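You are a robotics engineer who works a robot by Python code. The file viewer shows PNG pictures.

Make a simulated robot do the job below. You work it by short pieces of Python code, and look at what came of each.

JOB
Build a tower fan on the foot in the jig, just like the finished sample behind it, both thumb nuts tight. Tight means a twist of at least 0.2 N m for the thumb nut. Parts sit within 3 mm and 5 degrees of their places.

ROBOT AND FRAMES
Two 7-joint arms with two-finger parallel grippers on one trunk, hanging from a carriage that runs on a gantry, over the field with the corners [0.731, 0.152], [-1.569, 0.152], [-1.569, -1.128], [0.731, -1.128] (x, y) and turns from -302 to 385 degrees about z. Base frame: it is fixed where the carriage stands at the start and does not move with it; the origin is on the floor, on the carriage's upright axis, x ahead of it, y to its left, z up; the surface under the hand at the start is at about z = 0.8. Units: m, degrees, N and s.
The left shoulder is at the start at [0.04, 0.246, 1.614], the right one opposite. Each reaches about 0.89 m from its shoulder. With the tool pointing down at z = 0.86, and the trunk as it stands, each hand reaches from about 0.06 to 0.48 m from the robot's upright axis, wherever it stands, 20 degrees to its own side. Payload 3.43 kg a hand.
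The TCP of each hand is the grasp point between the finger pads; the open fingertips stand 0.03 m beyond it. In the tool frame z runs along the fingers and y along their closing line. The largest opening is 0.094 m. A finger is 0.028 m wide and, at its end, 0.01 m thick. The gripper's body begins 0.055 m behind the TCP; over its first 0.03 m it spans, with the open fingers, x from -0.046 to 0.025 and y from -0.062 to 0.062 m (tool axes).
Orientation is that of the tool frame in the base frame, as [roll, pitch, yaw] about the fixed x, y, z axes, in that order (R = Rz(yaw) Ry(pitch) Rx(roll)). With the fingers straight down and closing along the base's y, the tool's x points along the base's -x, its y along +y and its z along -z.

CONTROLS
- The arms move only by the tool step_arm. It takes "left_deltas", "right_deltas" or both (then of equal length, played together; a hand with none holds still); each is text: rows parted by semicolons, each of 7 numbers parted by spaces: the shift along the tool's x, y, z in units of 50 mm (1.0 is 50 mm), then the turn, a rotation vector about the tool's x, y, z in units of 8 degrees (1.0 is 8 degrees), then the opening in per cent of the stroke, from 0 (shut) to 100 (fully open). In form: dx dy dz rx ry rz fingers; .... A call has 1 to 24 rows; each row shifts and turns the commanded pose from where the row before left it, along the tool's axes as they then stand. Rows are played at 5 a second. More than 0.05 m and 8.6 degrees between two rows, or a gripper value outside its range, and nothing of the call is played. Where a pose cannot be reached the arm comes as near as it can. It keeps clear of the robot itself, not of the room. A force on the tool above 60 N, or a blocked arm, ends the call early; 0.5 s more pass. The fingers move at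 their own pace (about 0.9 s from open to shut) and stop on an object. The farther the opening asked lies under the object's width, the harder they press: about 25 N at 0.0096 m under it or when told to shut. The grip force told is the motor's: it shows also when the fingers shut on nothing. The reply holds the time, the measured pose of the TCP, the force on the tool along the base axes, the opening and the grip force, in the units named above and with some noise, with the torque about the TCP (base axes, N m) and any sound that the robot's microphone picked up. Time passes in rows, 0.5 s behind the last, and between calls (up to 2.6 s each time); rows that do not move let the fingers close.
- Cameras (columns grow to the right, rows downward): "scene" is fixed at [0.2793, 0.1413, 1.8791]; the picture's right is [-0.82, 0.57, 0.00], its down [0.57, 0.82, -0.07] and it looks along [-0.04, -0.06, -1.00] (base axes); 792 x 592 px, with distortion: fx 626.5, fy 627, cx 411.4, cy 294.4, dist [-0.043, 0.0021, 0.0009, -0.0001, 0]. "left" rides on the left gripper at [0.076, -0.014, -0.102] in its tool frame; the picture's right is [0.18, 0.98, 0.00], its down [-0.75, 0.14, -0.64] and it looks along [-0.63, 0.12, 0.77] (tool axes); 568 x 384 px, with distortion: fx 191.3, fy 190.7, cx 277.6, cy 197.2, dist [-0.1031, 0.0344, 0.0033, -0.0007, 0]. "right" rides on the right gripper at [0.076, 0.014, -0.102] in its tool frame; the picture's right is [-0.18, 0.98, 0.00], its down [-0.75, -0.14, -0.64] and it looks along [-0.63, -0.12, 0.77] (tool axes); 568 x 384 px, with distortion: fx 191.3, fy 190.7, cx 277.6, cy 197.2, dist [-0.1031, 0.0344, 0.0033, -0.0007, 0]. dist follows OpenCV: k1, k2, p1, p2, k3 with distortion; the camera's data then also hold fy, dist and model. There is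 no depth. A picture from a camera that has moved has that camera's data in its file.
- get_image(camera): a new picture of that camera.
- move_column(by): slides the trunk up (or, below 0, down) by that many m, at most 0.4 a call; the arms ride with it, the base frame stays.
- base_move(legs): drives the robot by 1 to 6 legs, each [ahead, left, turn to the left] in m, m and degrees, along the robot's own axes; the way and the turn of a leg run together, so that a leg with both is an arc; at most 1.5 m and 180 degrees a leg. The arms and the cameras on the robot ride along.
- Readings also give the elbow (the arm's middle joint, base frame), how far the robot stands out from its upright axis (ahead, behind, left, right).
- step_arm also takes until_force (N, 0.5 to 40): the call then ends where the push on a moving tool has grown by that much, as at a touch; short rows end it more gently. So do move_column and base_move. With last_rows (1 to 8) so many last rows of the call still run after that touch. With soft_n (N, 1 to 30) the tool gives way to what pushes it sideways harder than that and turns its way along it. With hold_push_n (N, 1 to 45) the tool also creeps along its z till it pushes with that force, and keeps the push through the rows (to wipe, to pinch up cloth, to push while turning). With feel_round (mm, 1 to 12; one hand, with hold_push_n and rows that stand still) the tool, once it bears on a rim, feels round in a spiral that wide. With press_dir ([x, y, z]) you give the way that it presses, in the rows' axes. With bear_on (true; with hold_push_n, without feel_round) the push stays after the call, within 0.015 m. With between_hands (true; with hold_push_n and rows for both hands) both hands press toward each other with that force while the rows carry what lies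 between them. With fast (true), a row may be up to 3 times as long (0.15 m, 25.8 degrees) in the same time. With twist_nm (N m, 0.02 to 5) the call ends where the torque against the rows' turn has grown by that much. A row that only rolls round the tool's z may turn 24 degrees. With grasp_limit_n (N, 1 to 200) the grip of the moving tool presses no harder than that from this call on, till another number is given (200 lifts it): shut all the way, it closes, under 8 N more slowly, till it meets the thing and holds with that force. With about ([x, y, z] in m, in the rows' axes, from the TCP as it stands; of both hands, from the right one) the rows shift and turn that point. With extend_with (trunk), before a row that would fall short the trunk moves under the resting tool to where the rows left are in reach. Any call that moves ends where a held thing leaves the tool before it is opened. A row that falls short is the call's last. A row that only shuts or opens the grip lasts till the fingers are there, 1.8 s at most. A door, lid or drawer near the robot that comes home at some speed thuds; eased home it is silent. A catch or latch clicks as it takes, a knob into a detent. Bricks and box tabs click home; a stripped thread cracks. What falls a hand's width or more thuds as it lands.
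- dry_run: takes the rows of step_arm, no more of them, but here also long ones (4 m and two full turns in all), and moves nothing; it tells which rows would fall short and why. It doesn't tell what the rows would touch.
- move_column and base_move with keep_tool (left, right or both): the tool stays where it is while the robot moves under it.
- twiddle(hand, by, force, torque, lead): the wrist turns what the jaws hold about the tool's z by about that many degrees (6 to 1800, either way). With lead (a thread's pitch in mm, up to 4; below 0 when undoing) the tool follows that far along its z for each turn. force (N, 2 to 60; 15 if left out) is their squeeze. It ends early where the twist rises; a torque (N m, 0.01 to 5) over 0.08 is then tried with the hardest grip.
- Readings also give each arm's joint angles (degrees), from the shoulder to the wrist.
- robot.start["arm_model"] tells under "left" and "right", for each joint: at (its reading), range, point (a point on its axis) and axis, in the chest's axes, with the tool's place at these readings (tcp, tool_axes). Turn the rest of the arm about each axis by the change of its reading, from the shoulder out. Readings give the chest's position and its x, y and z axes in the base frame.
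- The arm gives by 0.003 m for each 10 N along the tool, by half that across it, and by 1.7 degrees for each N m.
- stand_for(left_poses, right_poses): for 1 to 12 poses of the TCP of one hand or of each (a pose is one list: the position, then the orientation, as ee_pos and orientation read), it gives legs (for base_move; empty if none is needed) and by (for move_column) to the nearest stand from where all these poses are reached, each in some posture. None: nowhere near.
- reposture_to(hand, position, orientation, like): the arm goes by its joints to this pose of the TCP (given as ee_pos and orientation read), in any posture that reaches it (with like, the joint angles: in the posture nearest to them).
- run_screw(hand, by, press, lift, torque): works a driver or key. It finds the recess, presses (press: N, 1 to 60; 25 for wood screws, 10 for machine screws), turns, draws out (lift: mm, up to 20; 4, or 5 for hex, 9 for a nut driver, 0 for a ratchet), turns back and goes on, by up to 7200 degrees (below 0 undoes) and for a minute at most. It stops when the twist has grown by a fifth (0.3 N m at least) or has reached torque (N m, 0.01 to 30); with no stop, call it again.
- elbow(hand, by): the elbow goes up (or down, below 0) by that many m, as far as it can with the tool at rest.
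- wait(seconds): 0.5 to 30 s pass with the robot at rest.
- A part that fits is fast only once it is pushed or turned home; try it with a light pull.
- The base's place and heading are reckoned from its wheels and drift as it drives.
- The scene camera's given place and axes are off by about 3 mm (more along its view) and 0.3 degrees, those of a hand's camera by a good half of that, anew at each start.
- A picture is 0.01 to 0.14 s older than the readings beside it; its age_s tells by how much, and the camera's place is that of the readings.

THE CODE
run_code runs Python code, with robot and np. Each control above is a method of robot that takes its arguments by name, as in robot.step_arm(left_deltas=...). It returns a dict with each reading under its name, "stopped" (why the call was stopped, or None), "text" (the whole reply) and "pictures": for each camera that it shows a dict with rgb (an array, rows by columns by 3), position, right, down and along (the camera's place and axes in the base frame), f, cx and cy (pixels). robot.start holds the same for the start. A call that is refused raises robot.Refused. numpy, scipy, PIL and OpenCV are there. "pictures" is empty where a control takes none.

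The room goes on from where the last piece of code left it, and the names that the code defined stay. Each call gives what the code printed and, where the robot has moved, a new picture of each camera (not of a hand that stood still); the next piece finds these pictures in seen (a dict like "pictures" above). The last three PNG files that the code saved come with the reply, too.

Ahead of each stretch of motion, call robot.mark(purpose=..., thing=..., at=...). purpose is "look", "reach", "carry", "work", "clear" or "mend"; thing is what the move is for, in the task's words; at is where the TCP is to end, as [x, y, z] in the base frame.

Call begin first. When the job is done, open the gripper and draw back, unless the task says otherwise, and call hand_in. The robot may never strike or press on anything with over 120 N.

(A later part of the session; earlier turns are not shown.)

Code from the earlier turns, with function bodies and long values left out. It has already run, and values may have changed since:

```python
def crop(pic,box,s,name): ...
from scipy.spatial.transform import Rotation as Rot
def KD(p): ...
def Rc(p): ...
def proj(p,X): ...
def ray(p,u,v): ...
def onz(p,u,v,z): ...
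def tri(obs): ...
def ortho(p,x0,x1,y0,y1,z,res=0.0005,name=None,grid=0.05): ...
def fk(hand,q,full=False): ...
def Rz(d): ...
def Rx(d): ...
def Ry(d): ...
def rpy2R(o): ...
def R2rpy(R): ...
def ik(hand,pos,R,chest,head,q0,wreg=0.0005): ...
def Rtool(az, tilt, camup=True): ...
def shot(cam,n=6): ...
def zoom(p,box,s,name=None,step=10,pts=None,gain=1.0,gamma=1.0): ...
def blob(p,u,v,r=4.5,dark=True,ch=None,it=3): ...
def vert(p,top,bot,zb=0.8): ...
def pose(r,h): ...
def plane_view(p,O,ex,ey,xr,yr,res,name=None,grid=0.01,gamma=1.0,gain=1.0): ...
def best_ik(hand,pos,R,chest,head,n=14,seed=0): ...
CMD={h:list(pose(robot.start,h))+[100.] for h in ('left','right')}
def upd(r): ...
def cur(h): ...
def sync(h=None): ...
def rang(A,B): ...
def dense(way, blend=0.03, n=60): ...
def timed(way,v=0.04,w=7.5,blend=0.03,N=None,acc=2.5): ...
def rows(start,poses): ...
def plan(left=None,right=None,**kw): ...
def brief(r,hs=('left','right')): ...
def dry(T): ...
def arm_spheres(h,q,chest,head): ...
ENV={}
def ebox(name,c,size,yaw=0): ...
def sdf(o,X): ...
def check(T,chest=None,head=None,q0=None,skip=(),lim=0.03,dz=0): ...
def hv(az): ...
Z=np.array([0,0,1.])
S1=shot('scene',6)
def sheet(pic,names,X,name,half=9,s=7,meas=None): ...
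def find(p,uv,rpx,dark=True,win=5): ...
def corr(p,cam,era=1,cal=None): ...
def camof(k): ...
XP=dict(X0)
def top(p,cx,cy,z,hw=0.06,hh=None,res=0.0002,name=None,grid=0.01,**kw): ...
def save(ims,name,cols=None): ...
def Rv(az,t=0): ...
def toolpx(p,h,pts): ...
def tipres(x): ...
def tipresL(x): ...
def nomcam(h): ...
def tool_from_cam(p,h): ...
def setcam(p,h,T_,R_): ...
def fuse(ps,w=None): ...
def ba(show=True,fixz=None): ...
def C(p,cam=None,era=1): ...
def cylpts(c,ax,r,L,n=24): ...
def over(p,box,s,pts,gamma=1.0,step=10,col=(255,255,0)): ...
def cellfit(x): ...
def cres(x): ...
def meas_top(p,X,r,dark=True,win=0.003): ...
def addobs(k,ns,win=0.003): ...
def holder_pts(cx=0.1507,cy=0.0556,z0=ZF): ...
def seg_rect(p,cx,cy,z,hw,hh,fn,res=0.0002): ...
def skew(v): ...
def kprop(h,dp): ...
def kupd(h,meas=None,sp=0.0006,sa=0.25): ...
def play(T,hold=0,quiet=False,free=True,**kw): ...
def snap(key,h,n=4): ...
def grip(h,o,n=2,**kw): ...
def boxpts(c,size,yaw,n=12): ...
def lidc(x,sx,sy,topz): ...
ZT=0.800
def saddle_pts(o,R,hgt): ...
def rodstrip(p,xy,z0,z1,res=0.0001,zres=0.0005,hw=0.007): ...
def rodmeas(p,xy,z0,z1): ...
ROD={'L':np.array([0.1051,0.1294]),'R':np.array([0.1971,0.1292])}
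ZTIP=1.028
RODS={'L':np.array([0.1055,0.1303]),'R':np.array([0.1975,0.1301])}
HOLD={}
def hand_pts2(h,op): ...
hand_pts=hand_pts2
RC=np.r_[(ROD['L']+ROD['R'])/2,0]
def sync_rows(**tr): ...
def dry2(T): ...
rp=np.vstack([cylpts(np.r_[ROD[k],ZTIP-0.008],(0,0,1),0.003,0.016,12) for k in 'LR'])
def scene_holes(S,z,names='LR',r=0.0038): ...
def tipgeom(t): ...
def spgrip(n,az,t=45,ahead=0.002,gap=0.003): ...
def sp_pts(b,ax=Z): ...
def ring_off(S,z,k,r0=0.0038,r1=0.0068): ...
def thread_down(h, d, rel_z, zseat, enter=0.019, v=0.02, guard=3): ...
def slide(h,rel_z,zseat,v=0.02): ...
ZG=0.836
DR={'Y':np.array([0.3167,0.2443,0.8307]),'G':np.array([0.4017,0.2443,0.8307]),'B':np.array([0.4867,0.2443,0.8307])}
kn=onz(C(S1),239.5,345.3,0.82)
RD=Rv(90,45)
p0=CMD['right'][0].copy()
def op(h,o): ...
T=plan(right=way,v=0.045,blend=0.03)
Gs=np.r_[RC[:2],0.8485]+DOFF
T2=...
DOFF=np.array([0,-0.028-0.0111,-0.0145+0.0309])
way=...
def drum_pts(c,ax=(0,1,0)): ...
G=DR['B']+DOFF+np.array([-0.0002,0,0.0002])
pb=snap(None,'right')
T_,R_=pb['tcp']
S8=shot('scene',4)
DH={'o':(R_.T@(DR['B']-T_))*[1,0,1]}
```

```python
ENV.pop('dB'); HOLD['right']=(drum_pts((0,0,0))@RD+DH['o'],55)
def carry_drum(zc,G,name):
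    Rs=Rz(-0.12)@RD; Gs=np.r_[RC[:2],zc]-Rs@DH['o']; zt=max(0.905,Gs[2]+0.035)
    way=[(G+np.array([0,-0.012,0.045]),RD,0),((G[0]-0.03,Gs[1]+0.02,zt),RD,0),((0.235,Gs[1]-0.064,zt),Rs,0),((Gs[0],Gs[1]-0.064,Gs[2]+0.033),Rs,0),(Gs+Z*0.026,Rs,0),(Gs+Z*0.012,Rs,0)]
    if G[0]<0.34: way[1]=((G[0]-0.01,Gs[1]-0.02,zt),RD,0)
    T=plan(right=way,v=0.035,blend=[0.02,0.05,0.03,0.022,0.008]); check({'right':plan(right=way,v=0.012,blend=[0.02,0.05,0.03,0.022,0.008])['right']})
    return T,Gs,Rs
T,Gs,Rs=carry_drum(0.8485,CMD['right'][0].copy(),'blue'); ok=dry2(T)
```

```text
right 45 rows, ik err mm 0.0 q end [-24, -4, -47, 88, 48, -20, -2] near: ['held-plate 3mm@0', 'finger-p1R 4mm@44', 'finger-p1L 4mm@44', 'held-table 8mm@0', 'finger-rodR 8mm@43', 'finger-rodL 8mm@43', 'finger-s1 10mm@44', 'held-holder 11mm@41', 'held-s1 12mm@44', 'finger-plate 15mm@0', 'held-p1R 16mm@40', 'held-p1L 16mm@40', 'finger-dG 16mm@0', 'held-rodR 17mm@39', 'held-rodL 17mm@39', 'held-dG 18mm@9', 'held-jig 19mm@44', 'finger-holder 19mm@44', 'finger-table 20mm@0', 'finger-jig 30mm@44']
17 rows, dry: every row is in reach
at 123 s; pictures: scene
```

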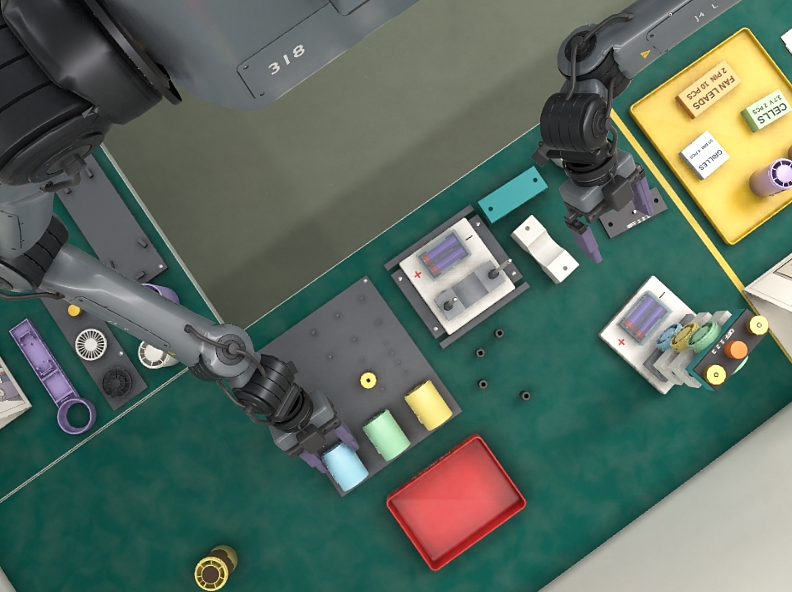

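```python
robot.mark(purpose='carry',thing='blue drum',at=Gs.tolist())
play(T)
def drum_look():
    pb=snap(None,'right'); T_,R_=pb['tcp']; c=T_+R_@DH['o']; S=shot('scene',4); print('drum centre',c)
    save([over(C(pb),(205,105,355,215),5,drum_pts(c)),top(C(S),0.151,0.125,c[2],0.06,0.055)],'a.png',2); return c,S
c,S8=drum_look()
```

```text
t 126.7 stopped: None | base [0.1561, -0.2015, 90.8] chest [0.156, -0.201, 1.4659]
  right [0.1514 0.0895 0.8778] err mm [ 0.4 -1.1  1.1] deg [-0.2   0.07 -0.11] F [0.0, -0.2, -1.4] M [0.03, 0.02, 0.0] open 0.0519 grip 25.4 q [-24.2, -3.4, -47.1, 88.4, 48.6, -19.9, -1.9]
  >> right joints allow a turn about the tool's z of: [30.0, -360.0]
drum centre [0.1513 0.1282 0.8615]
at 127 s; pictures: scene, right, a.png
```

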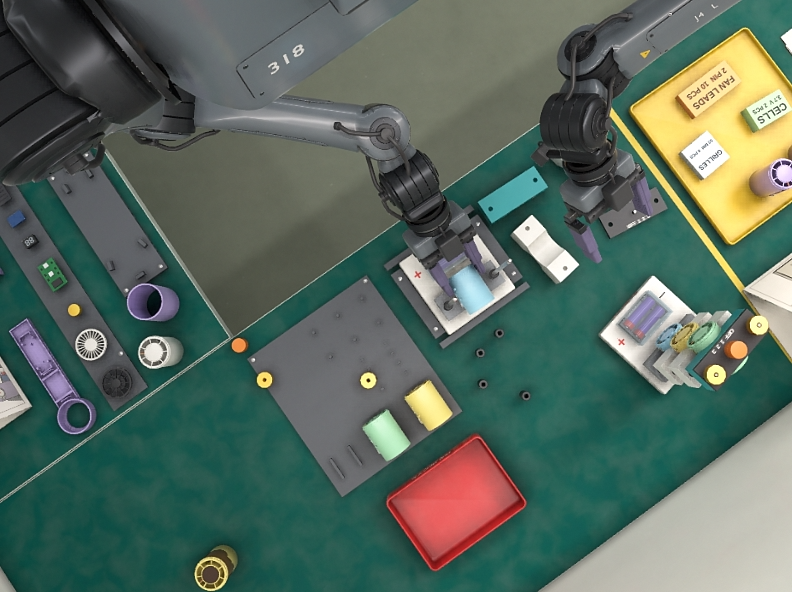

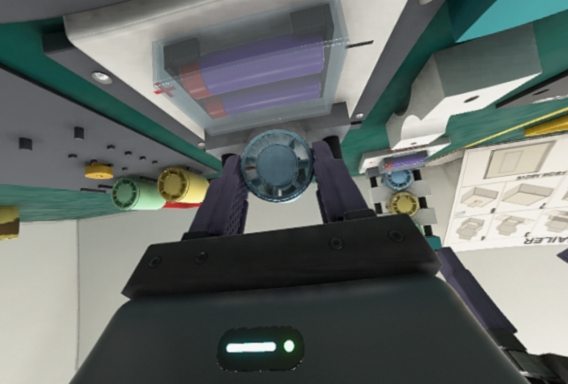

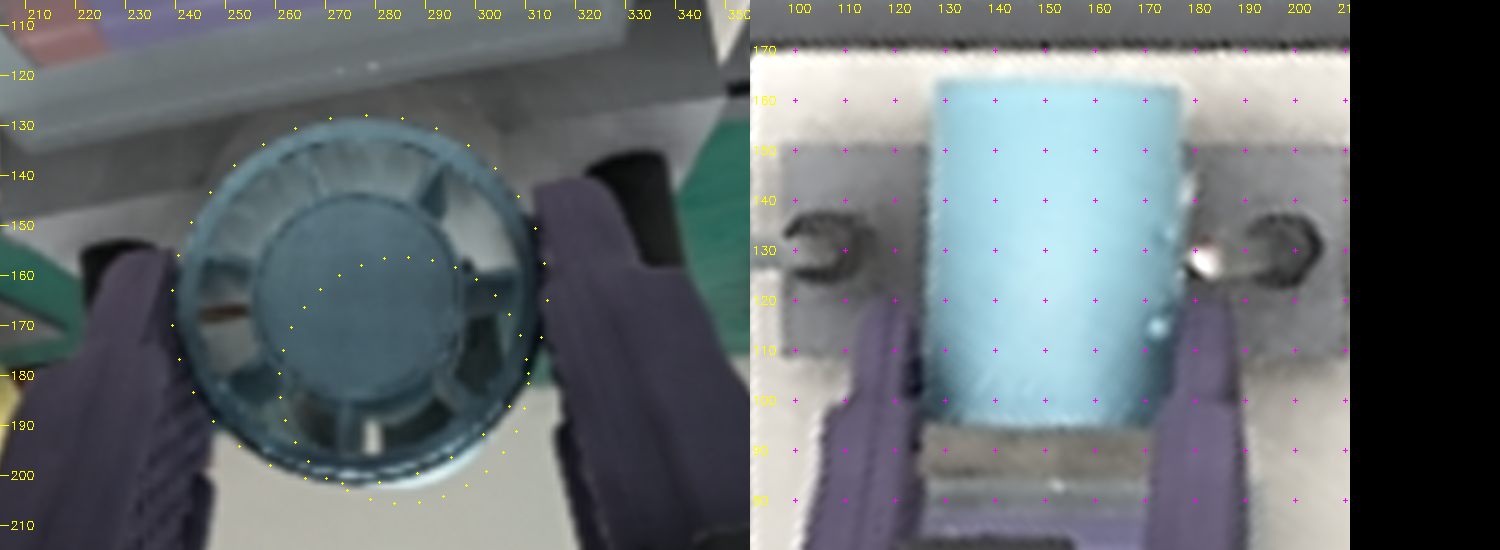

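```python
p0=CMD['right'][0]+np.array([0,0.001,0]); R_=CMD['right'][1]
r=play(plan(right=[(p0-Z*0.003,R_,0),(p0-Z*0.017,R_,0)],v=0.004,blend=0.001),until_force=3,free=False)
c,S8=drum_look()
```

```text
t 128.5 stopped: stopped in row 7 (right hand): the force on the tool changed by as much as was asked; the commanded pose now lies on the row's line, as far along as the tool got | base [0.1561, -0.2015, 90.8] chest [0.1559, -0.2008, 1.4658]
  right [0.1498 0.0925 0.8653] err mm [-1.5  1.7 -0.1] deg [-0.09  0.13  0.15] F [-0.2, -0.3, 0.6] M [0.04, 0.01, -0.02] open 0.0519 grip 24.9 q [-23.3, -3.9, -46.5, 85.5, 47.4, -18.6, -0.2]
  >> right joints allow a turn about the tool's z of: [20.0, -360.0] | stopped in row 7 (right hand): the force on the tool changed by as much as was asked; the commanded pose now lies on the row's line, as far along as the tool got
drum centre [0.1501 0.1305 0.8491]
at 129 s; pictures: scene, right, a.png
```

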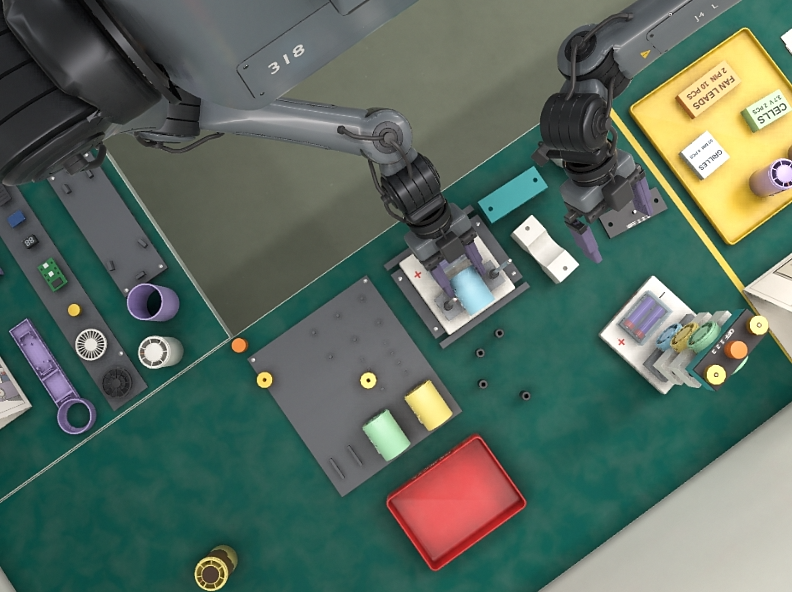

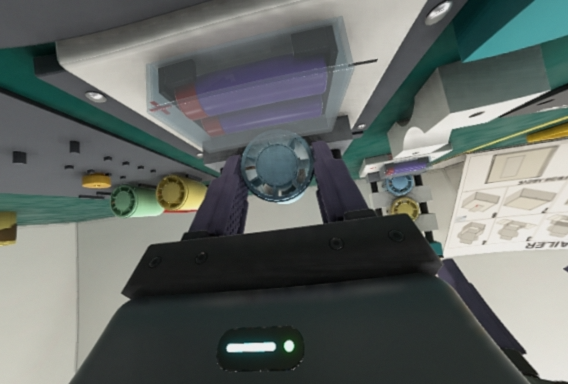

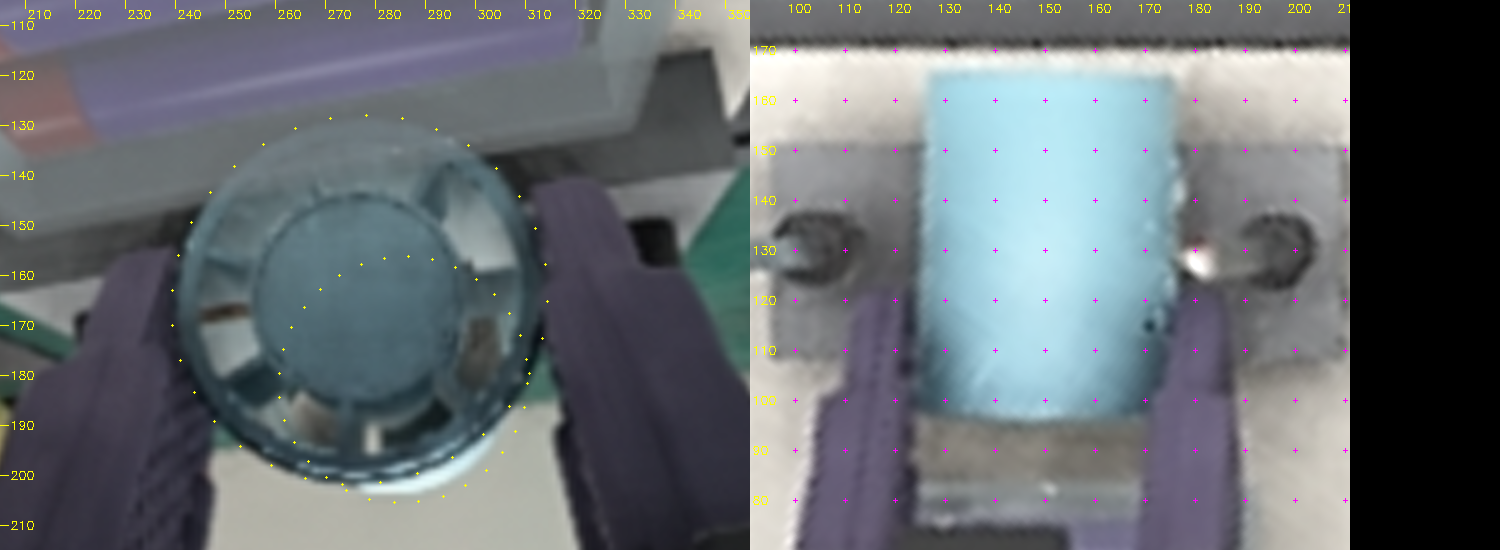

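```python
HOLD.pop('right',None); ebox('drum1',(0.1511,0.1293,0.849),(.04,.069,.052))
def sadgrip(n,gap=0.005,inb=0.002):
    a,b=XP[n+'0'],XP[n+'1']; az=np.degrees(np.arctan2(*(b-a)[[1,0]])); f,dep=tipgeom(45)
    G=a*[1,1,0]+hv(az)*(inb-f)+Z*(ZT+gap+dep); return G,Rv(az,45),az,(a+b)/2*[1,1,0]+Z*ZT
GW,RW_,azw,cw=sadgrip('whiteB')
ebox('whiteB',cw+Z*0.017,(.116,.044,.034),azw); c2=(XP['whiteA0']+XP['whiteA1'])/2; ebox('whiteA',(c2[0],c2[1],0.817),(.116,.044,.034),99.5)
p0=CMD['right'][0].copy(); GY=DR['Y']+DOFF
robot.mark(purpose='clear',thing='blue drum',at=p0.tolist())
grip('right',61,1,quiet=True)
TR=plan(right=[(p0+np.array([0,-0.045,0.03]),None,61),((0.25,0.055,0.905),RD,70),(GY+np.array([0,-0.07,0.04]),RD,70),(GY+np.array([0,-0.03,0.016]),RD,70)],v=0.03,blend=0.025)['right']
TL=plan(left=[(GW+np.array([-0.005,-0.01,0.075]),RW_,66),(GW+Z*0.035-hv(azw)*0.012,RW_,64)],v=0.025,blend=0.03)['left']
T=sync_rows(left=(3,TL),right=(0,TR)); check(T); ok=dry2(T)
```

```text
left 12 rows, ik err mm 0.0 q end [17, 30, -108, 94, 75, -55, 45] near: ['finger-whiteB 10mm@11', 'finger-jig 25mm@11', 'finger-teal 27mm@11']
right 12 rows, ik err mm 0.0 q end [-19, 15, -33, 95, 27, -29, 15] near: ['finger-dY 7mm@11', 'finger-p1R 8mm@0', 'finger-p1L 8mm@0', 'finger-drum1 8mm@1', 'finger-holder 9mm@0', 'finger-s1 11mm@0', 'finger-rodR 13mm@0', 'finger-rodL 13mm@0', 'finger-dG 16mm@11', 'finger-nut0 22mm@10', 'finger-jig 23mm@0', 'finger-plate 27mm@11']
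12 rows, dry: every row is in reach
at 129 s; pictures: scene, right
```

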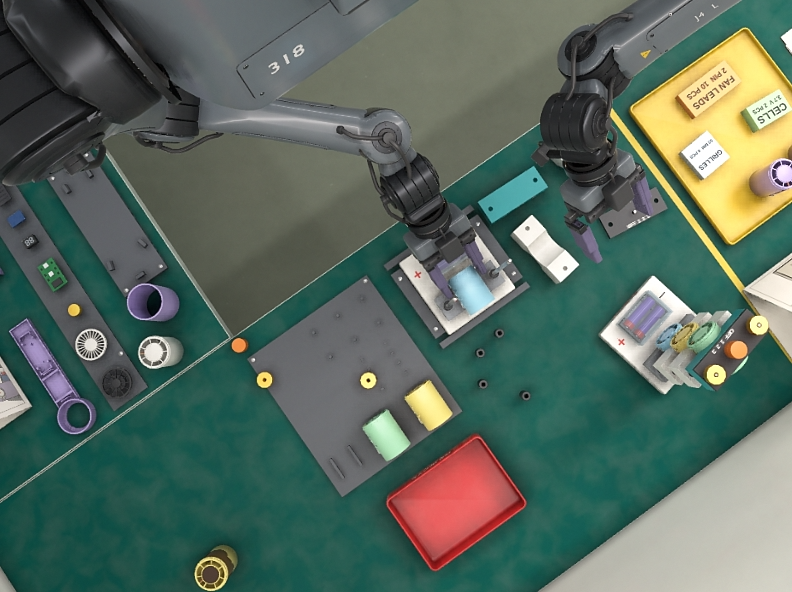

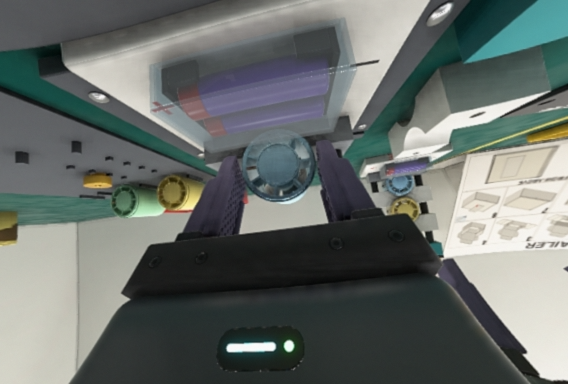

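```python
robot.mark(purpose='reach',thing='first white saddle',at=GW.tolist())
play(T)
pa=snap('L8','left'); S9=shot('scene',4)
save([over(C(pa),(225,85,345,200),7,saddle_pts(cw,Rz(azw),0.034)),top(C(S9),0.151,0.11,0.849,0.07,0.07)],'a.png')
```

```text
t 132.2 stopped: None | base [0.1561, -0.2015, 90.8] chest [0.1559, -0.2009, 1.4662]
  left [0.0126 0.0803 0.8718] err mm [-0.2  0.4  0.9] deg [-0.32  0.1   0.02] F [0.5, 0.8, -0.2] M [0.0, 0.03, 0.0] open 0.0613 grip 0.1 q [14.1, 30.5, -103.5, 94.9, 73.9, -53.3, 42.5]
  right [0.3153 0.1741 0.8624] err mm [-1.4 -1.1 -0.7] deg [ 0.2  -0.14 -0.24] F [0.9, 0.3, 1.1] M [-0.01, 0.0, 0.0] open 0.0656 grip 0.0 q [-19.3, 15.2, -33.2, 94.7, 27.9, -29.0, 14.6]
  >> left joints allow a turn about the tool's z of: [240.0, -180.0] | right joints allow a turn about the tool's z of: [90.0, -290.0]
at 132 s; pictures: scene, right, left, a.png
```

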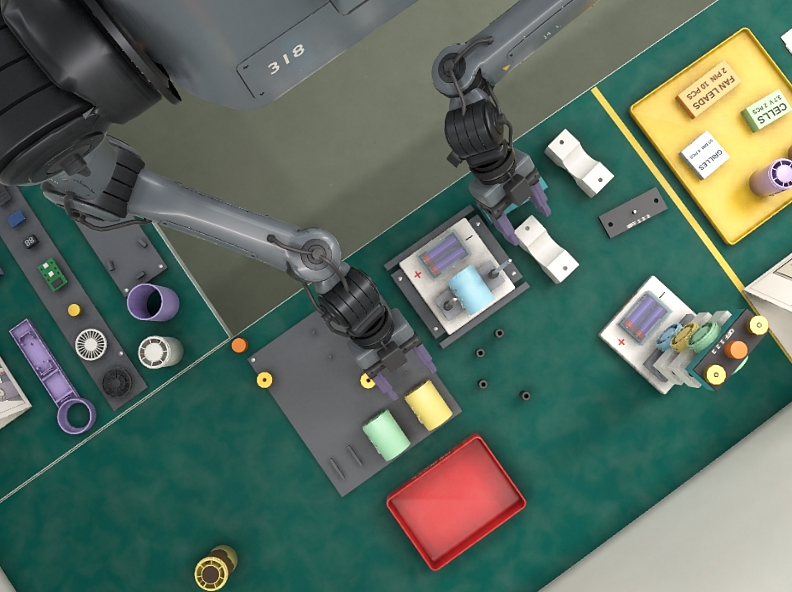

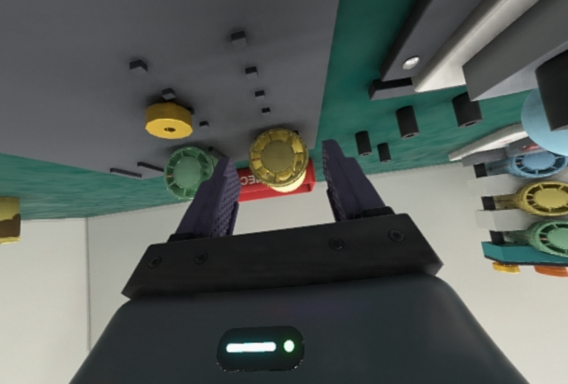

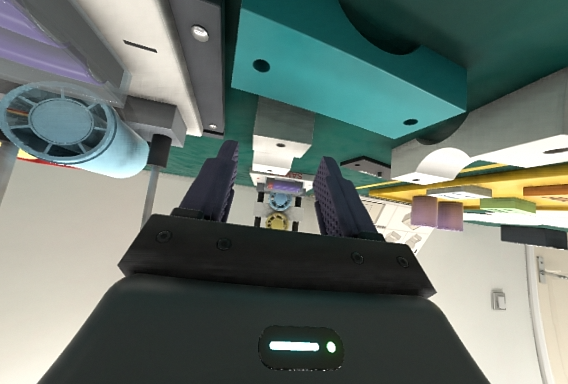

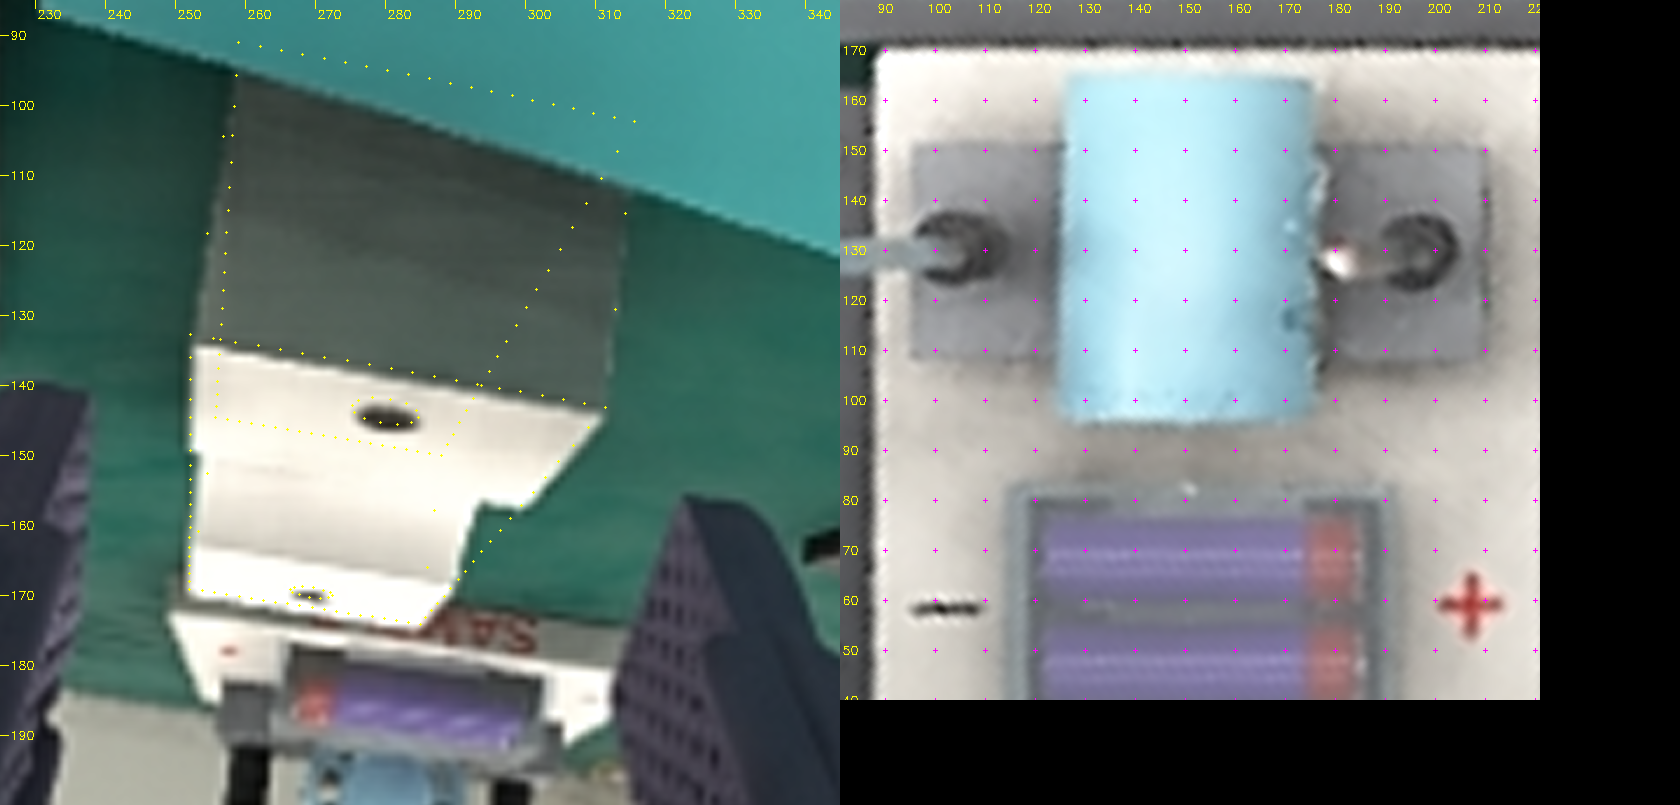

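```python
play(plan(left=[(GW,RW_,64)],v=0.015),quiet=True)
grip('left',0,2)
pa=snap(None,'left'); T_,R_=pa['tcp']
HW={'o':(R_.T@(cw-T_))*[1,0,1],'R':Rv(0,45).T.copy()}; print(HW['o'])
save([over(C(pa),(225,110,345,220),7,saddle_pts(T_+R_@HW['o'],R_@HW['R'],0.034))],'a.png')
ENV.pop('whiteB'); HOLD['left']=(saddle_pts(HW['o'],HW['R'],0.034),46)
Rs=Rz(-0.12)@Rv(0,45); Gup=RC+Z*(ZTIP+0.006)-Rs@HW['o']; G=CMD['left'][0].copy()
way=[(G+np.array([-0.008,0,0.08]),RW_,0),((-0.005,0.105,1.02),Rv(55,45),0),((0.04,0.125,Gup[2]+0.022),Rv(10,45),0),(Gup+Z*0.018,Rs,0),(Gup,Rs,0)]
T=plan(left=way,v=0.04,w=7.5,blend=[0.03,0.04,0.03,0.012]); check(T); ok=dry2(T)
T2=plan(left=way+[(Gup-Z*0.172,Rs,0)],v=0.04,w=7.5,blend=[0.03,0.04,0.03,0.012,0]); check(T2); dry2(T2)
```

```text
t 134.6 stopped: None | base [0.1561, -0.2015, 90.8] chest [0.1559, -0.2008, 1.4662]
  left [0.0109 0.0922 0.8353] err mm [-0.1  0.3 -0.4] deg [-0.42  0.2   0.25] F [-0.2, -0.2, -0.7] M [0.0, 0.02, -0.01] open 0.0435 grip 25.0 q [13.3, 29.2, -100.7, 87.2, 64.2, -50.7, 51.8]
  >> left_mean force: [0.03, 0.22, -0.06] | right_mean force: [0.06, -0.13, -0.38] | left joints allow a turn about the tool's z of: [270.0, -170.0]
[-0.0139 -0.      0.0639]
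left 17 rows, ik err mm 0.0 q end [63, 52, -100, 121, -30, -5, 51] near: ['held-rodL 2mm@11', 'held-rodR 11mm@16', 'held-table 13mm@0', 'finger-table 17mm@0', 'finger-jig 19mm@0', 'finger-teal 20mm@0', 'finger-rodL 21mm@16', 'held-teal 24mm@0', 'held-jig 27mm@0']
17 rows, dry: every row is in reach
left 22 rows, ik err mm 0.0 q end [48, 40, -106, 93, -16, 3, 35] near: ['held-drum1 -13mm@21', 'held-rodL 0mm@17', 'held-rodR 0mm@17', 'held-p1L 4mm@21', 'held-p1R 4mm@21', 'finger-drum1 11mm@21', 'body-rodL 11mm@19', 'held-table 13mm@0', 'finger-p1L 15mm@21', 'finger-table 17mm@0', 'finger-rodL 19mm@16', 'finger-jig 19mm@0', 'finger-teal 20mm@0', 'held-teal 24mm@0', 'held-s1 25mm@21', 'held-jig 27mm@0', 'finger-s1 29mm@21']
22 rows, dry: every row is in reach
at 135 s; pictures: scene, left, a.png
```

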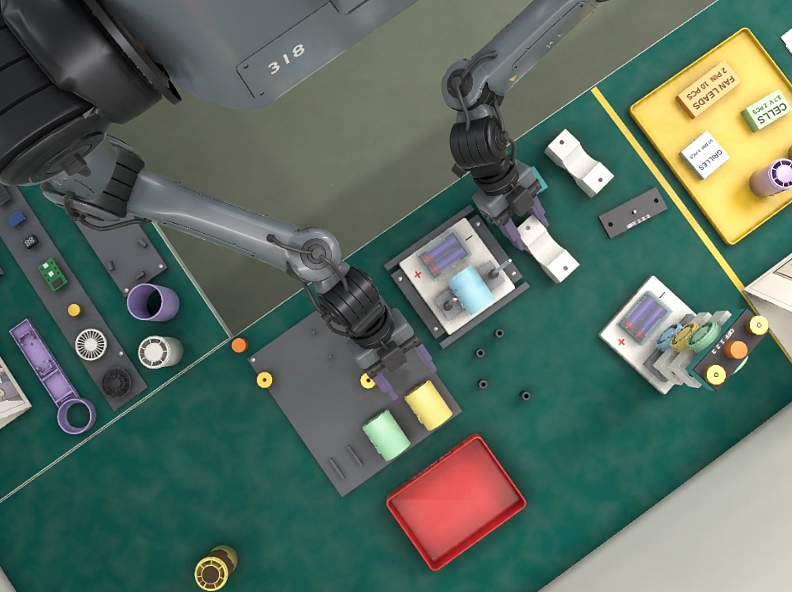

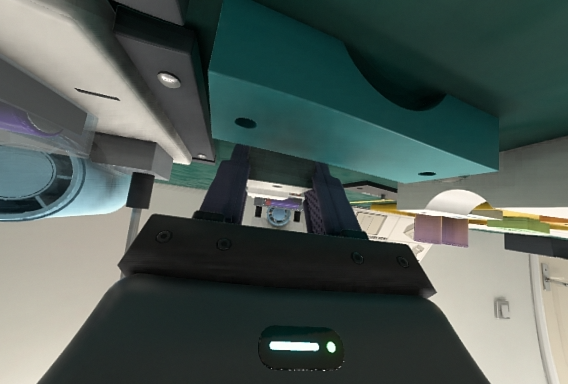

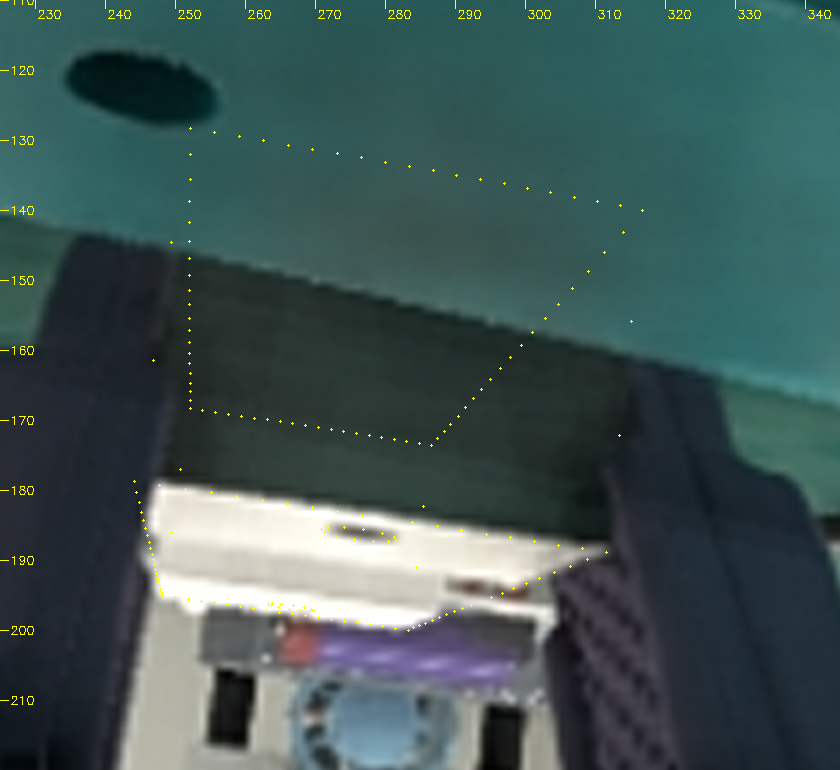

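```python
way=[(G+np.array([-0.012,0,0.08]),RW_,0),((-0.02,0.11,Gup[2]+0.02),Rv(45,45),0),(Gup+Z*0.024-hv(0)*0.005,Rs,0),(Gup,Rs,0)]
T=plan(left=way,v=0.04,w=7.5,blend=[0.03,0.035,0.016])
def minclear(T,h,part='held',names=('rodL','rodR'),upto=None):
    out=[]
    for p,R,g in T[h][:upto]:
        X=hand_pts(h,g)[part]@R.T+p; out.append(min(sdf(ENV[n],X).min() for n in names))
    return np.round(np.array(out)*1000)
mc=minclear(T,'left'); print(mc); check(T)
if dry2(T) and mc[:-2].min()>14:
    robot.mark(purpose='carry',thing='first white saddle',at=(Gup-Z*0.172).tolist())
    play(T)
    pa=snap('L9','left'); S7=shot('scene',6); T_,R_=pa['tcp']; so=T_+R_@HW['o']; sR=R_@HW['R']; print(so,R2rpy(sR))
    save([over(C(pa),(225,95,345,215),6,np.vstack([saddle_pts(so,sR,0.034),rp])),top(C(S7),0.151,0.13,so[2]+0.034,0.07,0.04)],'a.png')
    scene_holes(S7,so[2]+0.034)
```

```text
[75. 79. 83. 84. 81. 77. 72. 66. 59. 48. 38. 30. 28. 29. 33. 29. 19. 11.]
left 18 rows, ik err mm 0.0 q end [62, 53, -99, 121, -31, -5, 51] near: ['held-rodR 11mm@17', 'held-rodL 11mm@17', 'held-table 12mm@0', 'finger-table 16mm@0', 'finger-jig 19mm@0', 'finger-teal 19mm@0', 'finger-rodL 21mm@17', 'held-teal 24mm@0', 'held-jig 27mm@0']
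18 rows, dry: every row is in reach
t 138.7 stopped: None | base [0.1561, -0.2015, 90.8] chest [0.1562, -0.1999, 1.4624]
  left [0.0962 0.1287 1.0694] err mm [ 0.1 -0.7  0.1] deg [-0.07  0.4  -0.15] F [-0.4, -0.4, 0.2] M [0.02, 0.05, 0.02] open 0.0435 grip 24.8 q [55.8, 53.2, -90.6, 120.9, -36.2, -5.5, 49.3]
  >> left joints allow a turn about the tool's z of: [230.0, -130.0]
[0.1508 0.1285 1.0336] [-0.0421  0.2579 -0.2301]
scene hole L off mm [-0.59 -1.24] dia 7.7
scene hole R off mm [-0.17 -2.14] dia 7.9
at 139 s; pictures: scene, left, a.png
```

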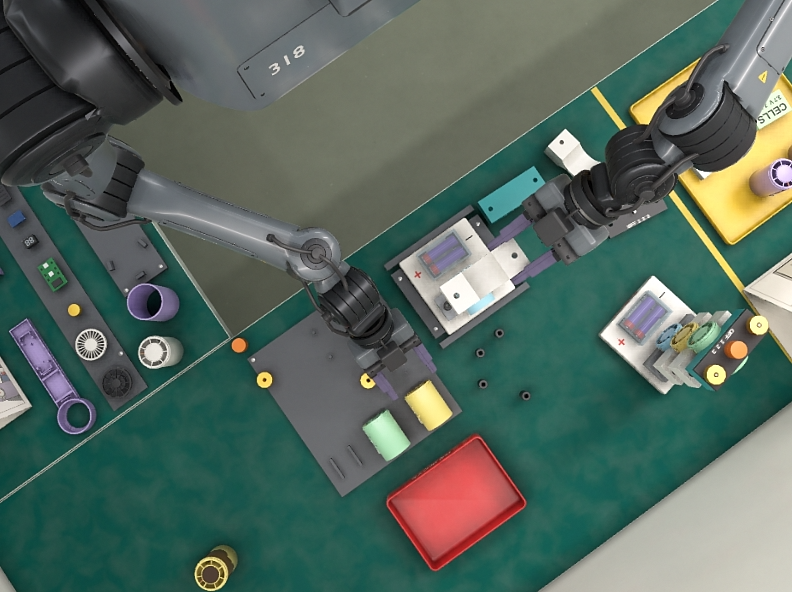

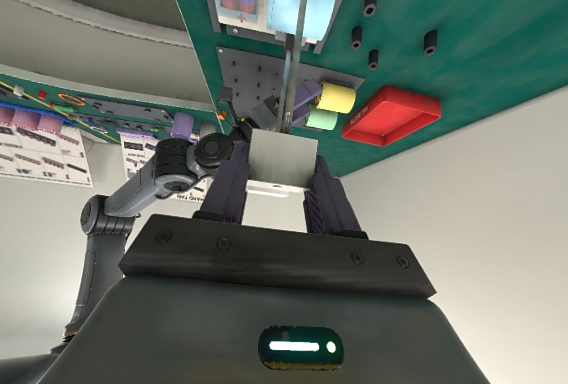

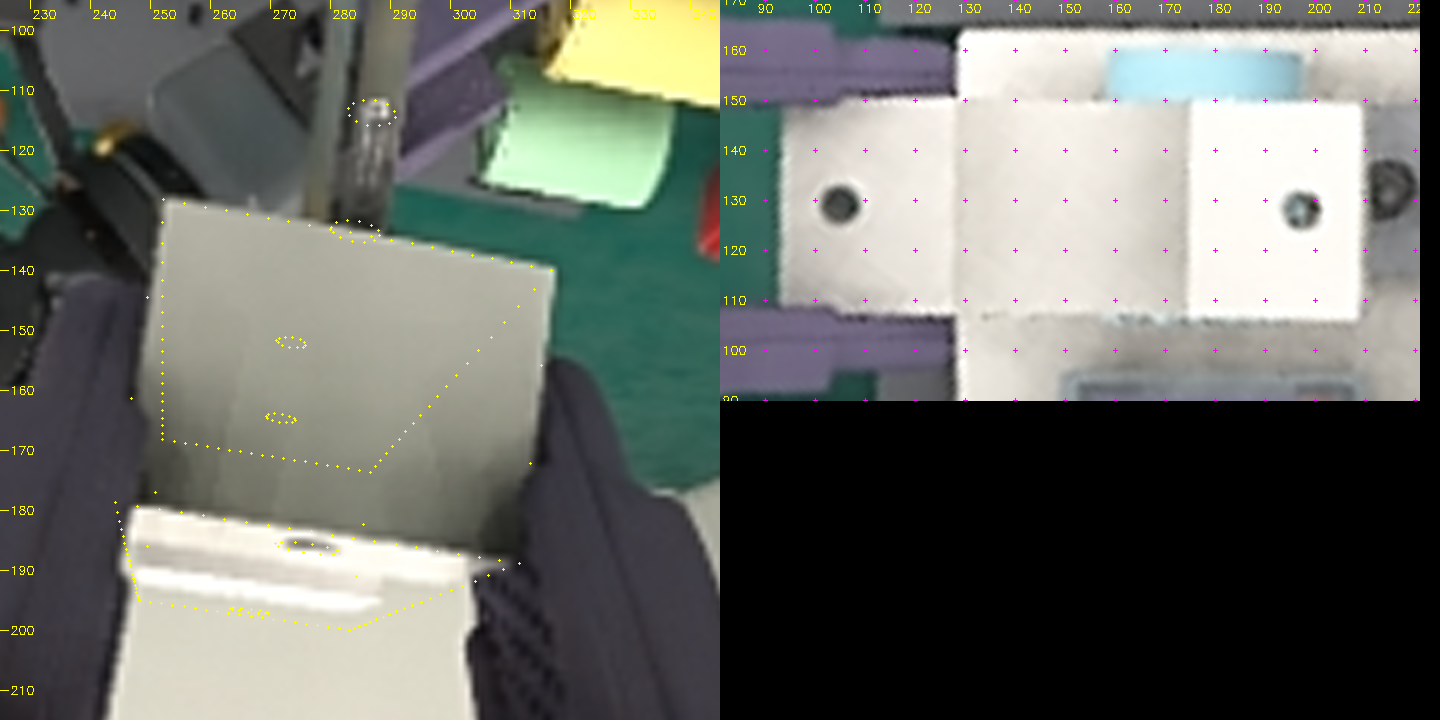

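```python
pa2=snap(None,'left',6)
def held_pose(T_,R_,Hd,pitch,pivot=(-0.044,0,0.015)):
    o=T_+R_@Hd['o']; R=R_@Hd['R']; pv=o+R@np.array(pivot); R2=R@Ry(pitch); return pv-R2@np.array(pivot),R2
def top_edges(o,R,hgt):
    P=[]
    for x in(-.058,-.0235,.0235,.058): P+=[(x,y,hgt) for y in np.linspace(-.022,.022,9)]
    P+=[(-.058,y,0) for y in np.linspace(-.022,.022,9)]
    return o+np.array(P)@R.T
T_,R_=pa2['tcp']
save([over(C(pa2),(240,170,320,205),17,top_edges(*held_pose(T_,R_,HW,d),0.034),col=(255,0,0),gamma=1.6) for d in (2.5,3.5)],'a.png',1)
```

```text
at 139 s; pictures: a.png
```

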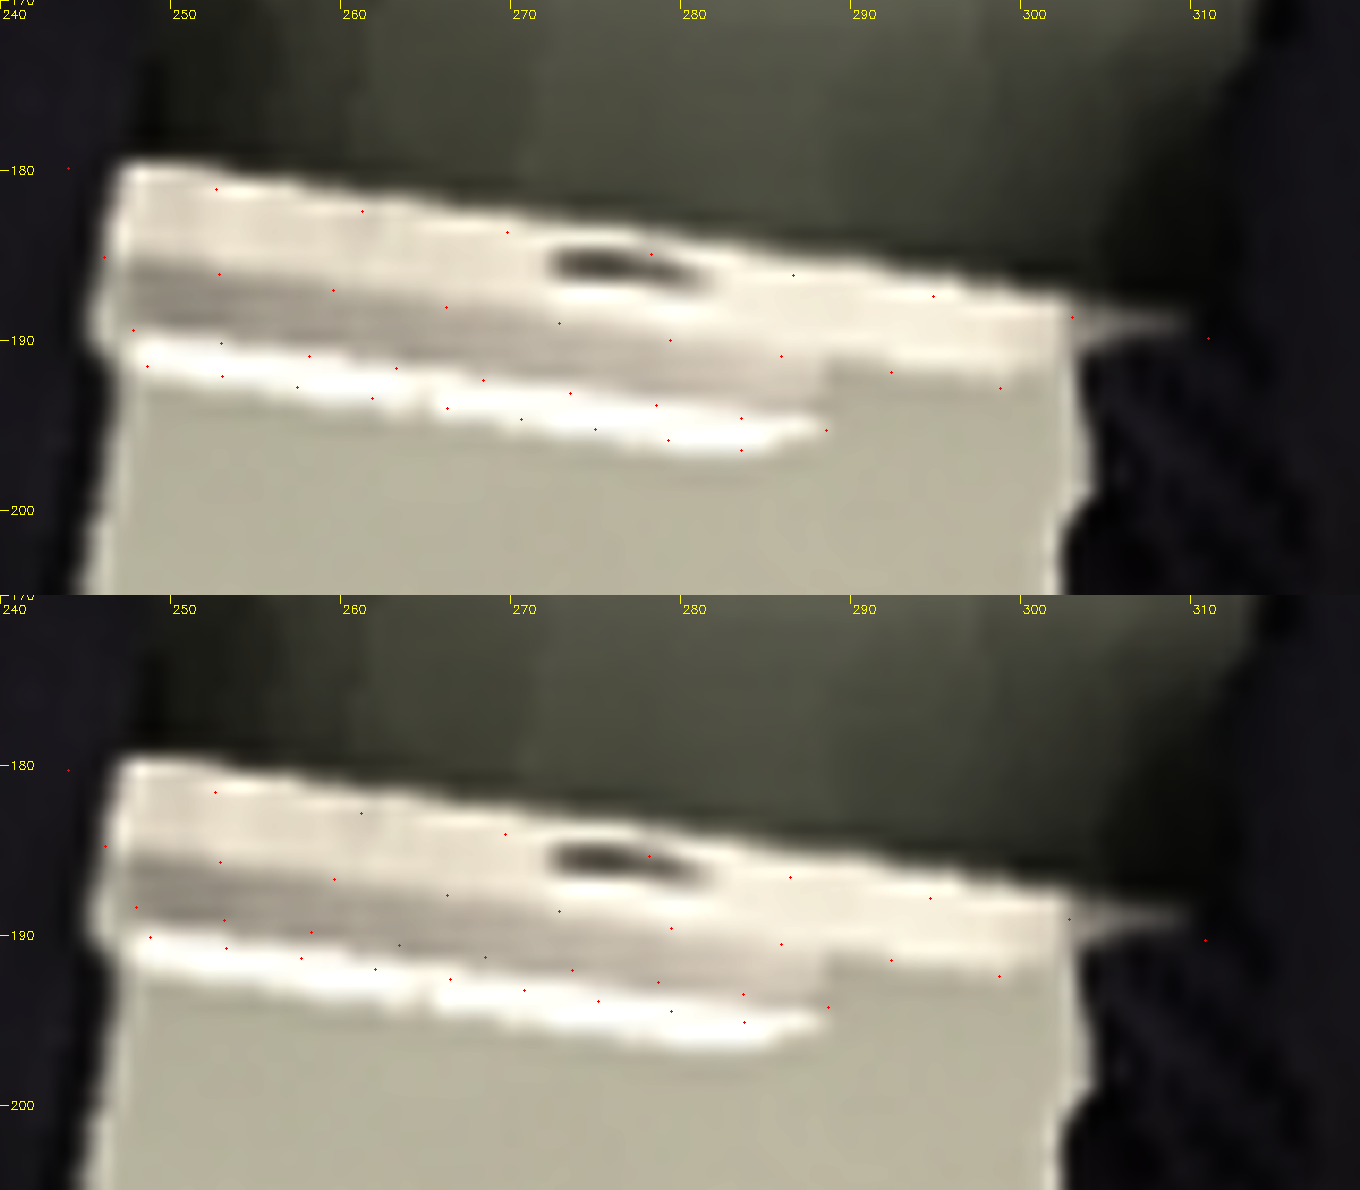

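```python
def align(h,S,Hd,hgt,pitch,T_,R_,dz=0.0):
    o,R=held_pose(T_,R_,Hd,pitch,pivot=(-0.058*Hd.get('sgn',1),0,0.015))
    tops={k:o+R@np.array([s*.046,0,hgt]) for k,s in(('L',-1),('R',1))}; off={}
    for k in 'LR':
        m=meas_top(C(S),np.r_[RODS[k],tops[k][2]],0.0038,True,0.003); off[k]=m[0][:2]-RODS[k]; tops[k][:2]=ROD[k]+off[k]
    print('hole offsets mm',{k:np.round(v*1000,2) for k,v in off.items()},'z',tops['L'][2].round(4),tops['R'][2].round(4))
    ex=tops['R']-tops['L']; ex/=np.linalg.norm(ex); ey=np.cross(R[:,2],ex); ey/=np.linalg.norm(ey); Rn=np.c_[ex,ey,np.cross(ex,ey)]
    mid=(tops['L']+tops['R'])/2; Rt=Rz(-0.12); tgt=np.r_[RC[:2],max(tops['L'][2],tops['R'][2])+dz]
    dR=Rt@Rn.T; p,Rc_=CMD[h][:2]
    print('turn',np.degrees(Rot.from_matrix(dR).as_rotvec()).round(2))
    return tgt+dR@(T_-mid)+(p-T_),dR@Rc_,tgt
Gn,Rn,tg=align('left',S7,HW,0.034,2.1,T_,R_,dz=-0.001)
play(plan(left=[(Gn,Rn,0)],v=0.003,w=1.5),free=False)
pa2=snap(None,'left',4); S7=shot('scene',6); T_,R_=pa2['tcp']
save([over(C(pa2),(240,170,320,205),12,top_edges(*held_pose(T_,R_,HW,2.1,(-.058,0,.015)),0.034),col=(255,0,0),gamma=1.6),top(C(S7),0.151,0.13,tg[2],0.07,0.04)],'a.png',1)
Gn,Rn,tg=align('left',S7,HW,0.034,2.1,T_,R_)
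```

```text
hole offsets mm {'L': array([-0.64, -1.25]), 'R': array([-0.57, -2.21])} z 1.0673 1.0636
turn [ 0.04 -2.35  0.6 ]
t 139.8 stopped: None | base [0.1561, -0.2015, 90.8] chest [0.1562, -0.1999, 1.4624]
  left [0.0951 0.1303 1.0662] err mm [-1.6  0.2 -1.8] deg [0.02 0.02 0.21] F [0.1, 0.1, -1.8] M [0.01, 0.01, 0.02] open 0.0435 grip 24.2 q [54.2, 54.1, -90.3, 120.4, -33.2, -4.0, 47.7]
  >> left joints allow a turn about the tool's z of: [230.0, -130.0]
hole offsets mm {'L': array([-0.43,  0.93]), 'R': array([-0.39,  1.56])} z 1.0656 1.0659
turn [-0.05  0.19 -0.39]
at 140 s; pictures: scene, a.png
```

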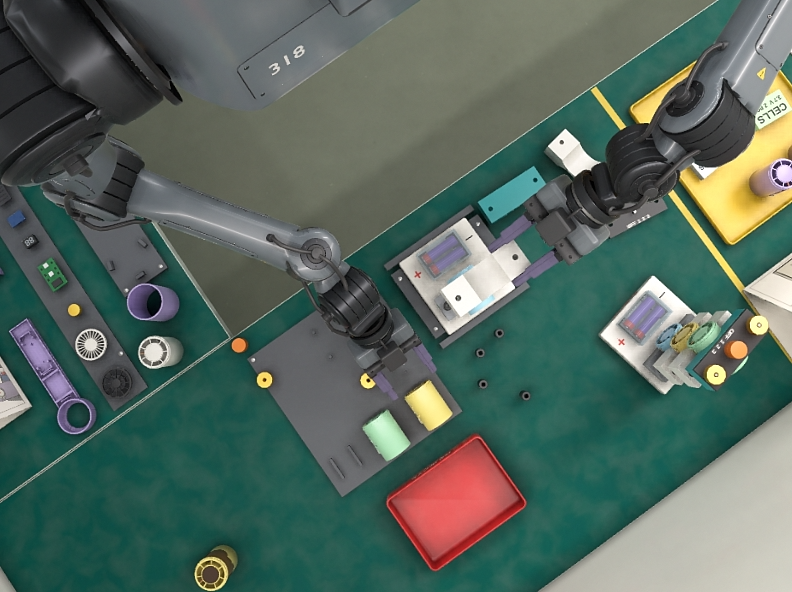

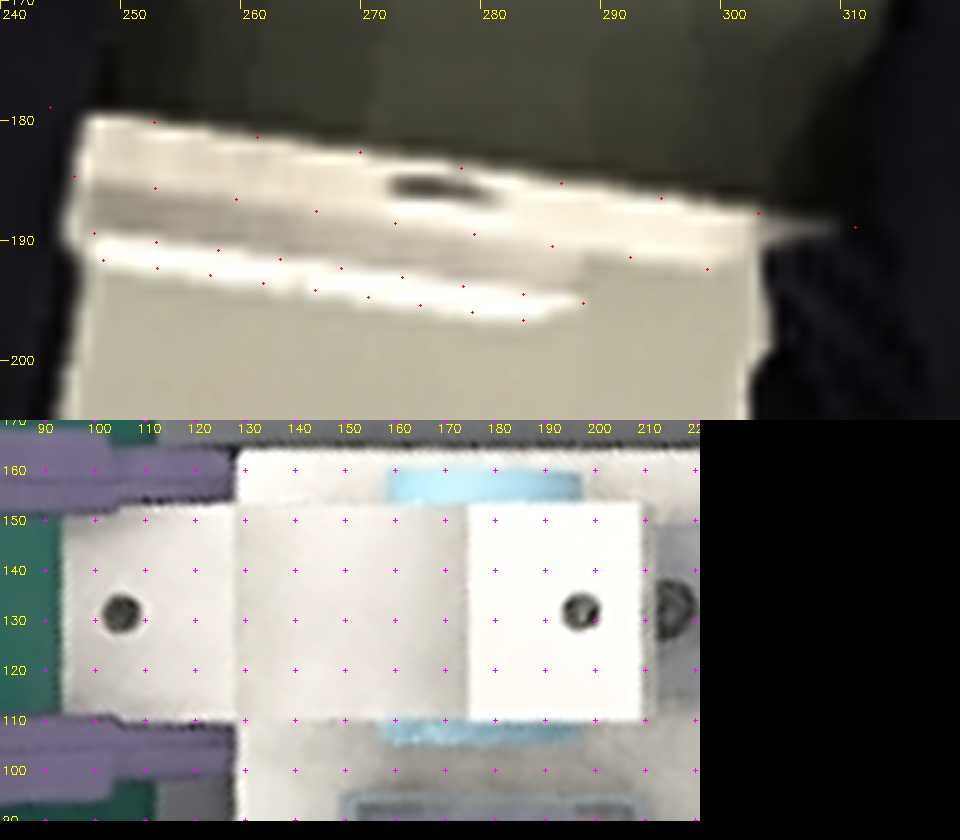

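```python
print('CMD',CMD['left'][0],np.degrees(Rot.from_matrix(CMD['left'][1]).as_euler('xyz')),CMD['left'][2])
print('Gn',Gn,np.degrees(Rot.from_matrix(Rn).as_euler('xyz')), 'diff mm',(Gn-CMD['left'][0])*1000, np.degrees(Rot.from_matrix(Rn@CMD['left'][1].T).as_rotvec()))
print('HW',HW)
print(list(ENV.keys()))
print({k:type(v) for k,v in HOLD.items()})
S=shot('scene',6); pb=snap(None,'left')
print(pb['tcp'][0])
save([top(C(S),0.151,0.13,1.066,0.075,0.04), zoom(C(pb),(150,60,420,260),3)],'a.png',1)
```

```text
CMD [0.0967 0.1301 1.068 ] [ 179.928    47.3219 -179.5882] 0.0
Gn [0.0971 0.1293 1.0683] [-179.9957   47.1317 -179.9214] diff mm [ 0.4166 -0.8704  0.3359] [-0.0526  0.1901 -0.3893]
HW {'o': array([-0.0139, -0.    ,  0.0639]), 'R': array([[-0.7071,  0.    , -0.7071],
       [ 0.    ,  1.    ,  0.    ],
       [ 0.7071,  0.    , -0.7071]])}
['table', 'wall', 'rodL', 'rodR', 'jig', 'holder', 'sample', 'samplefoot', 'card', 'tray', 'whiteA', 'teal', 'panel', 'dY', 'dG', 'sp0', 'sp1', 'sp2', 'sp3', 'plate', 's1', 'p1R', 'p1L', 'nut0', 'nut1', 'knob', 'drum1']
{'left': <class 'tuple'>}
[0.0955 0.1303 1.067 ]
at 140 s; pictures: a.png
```

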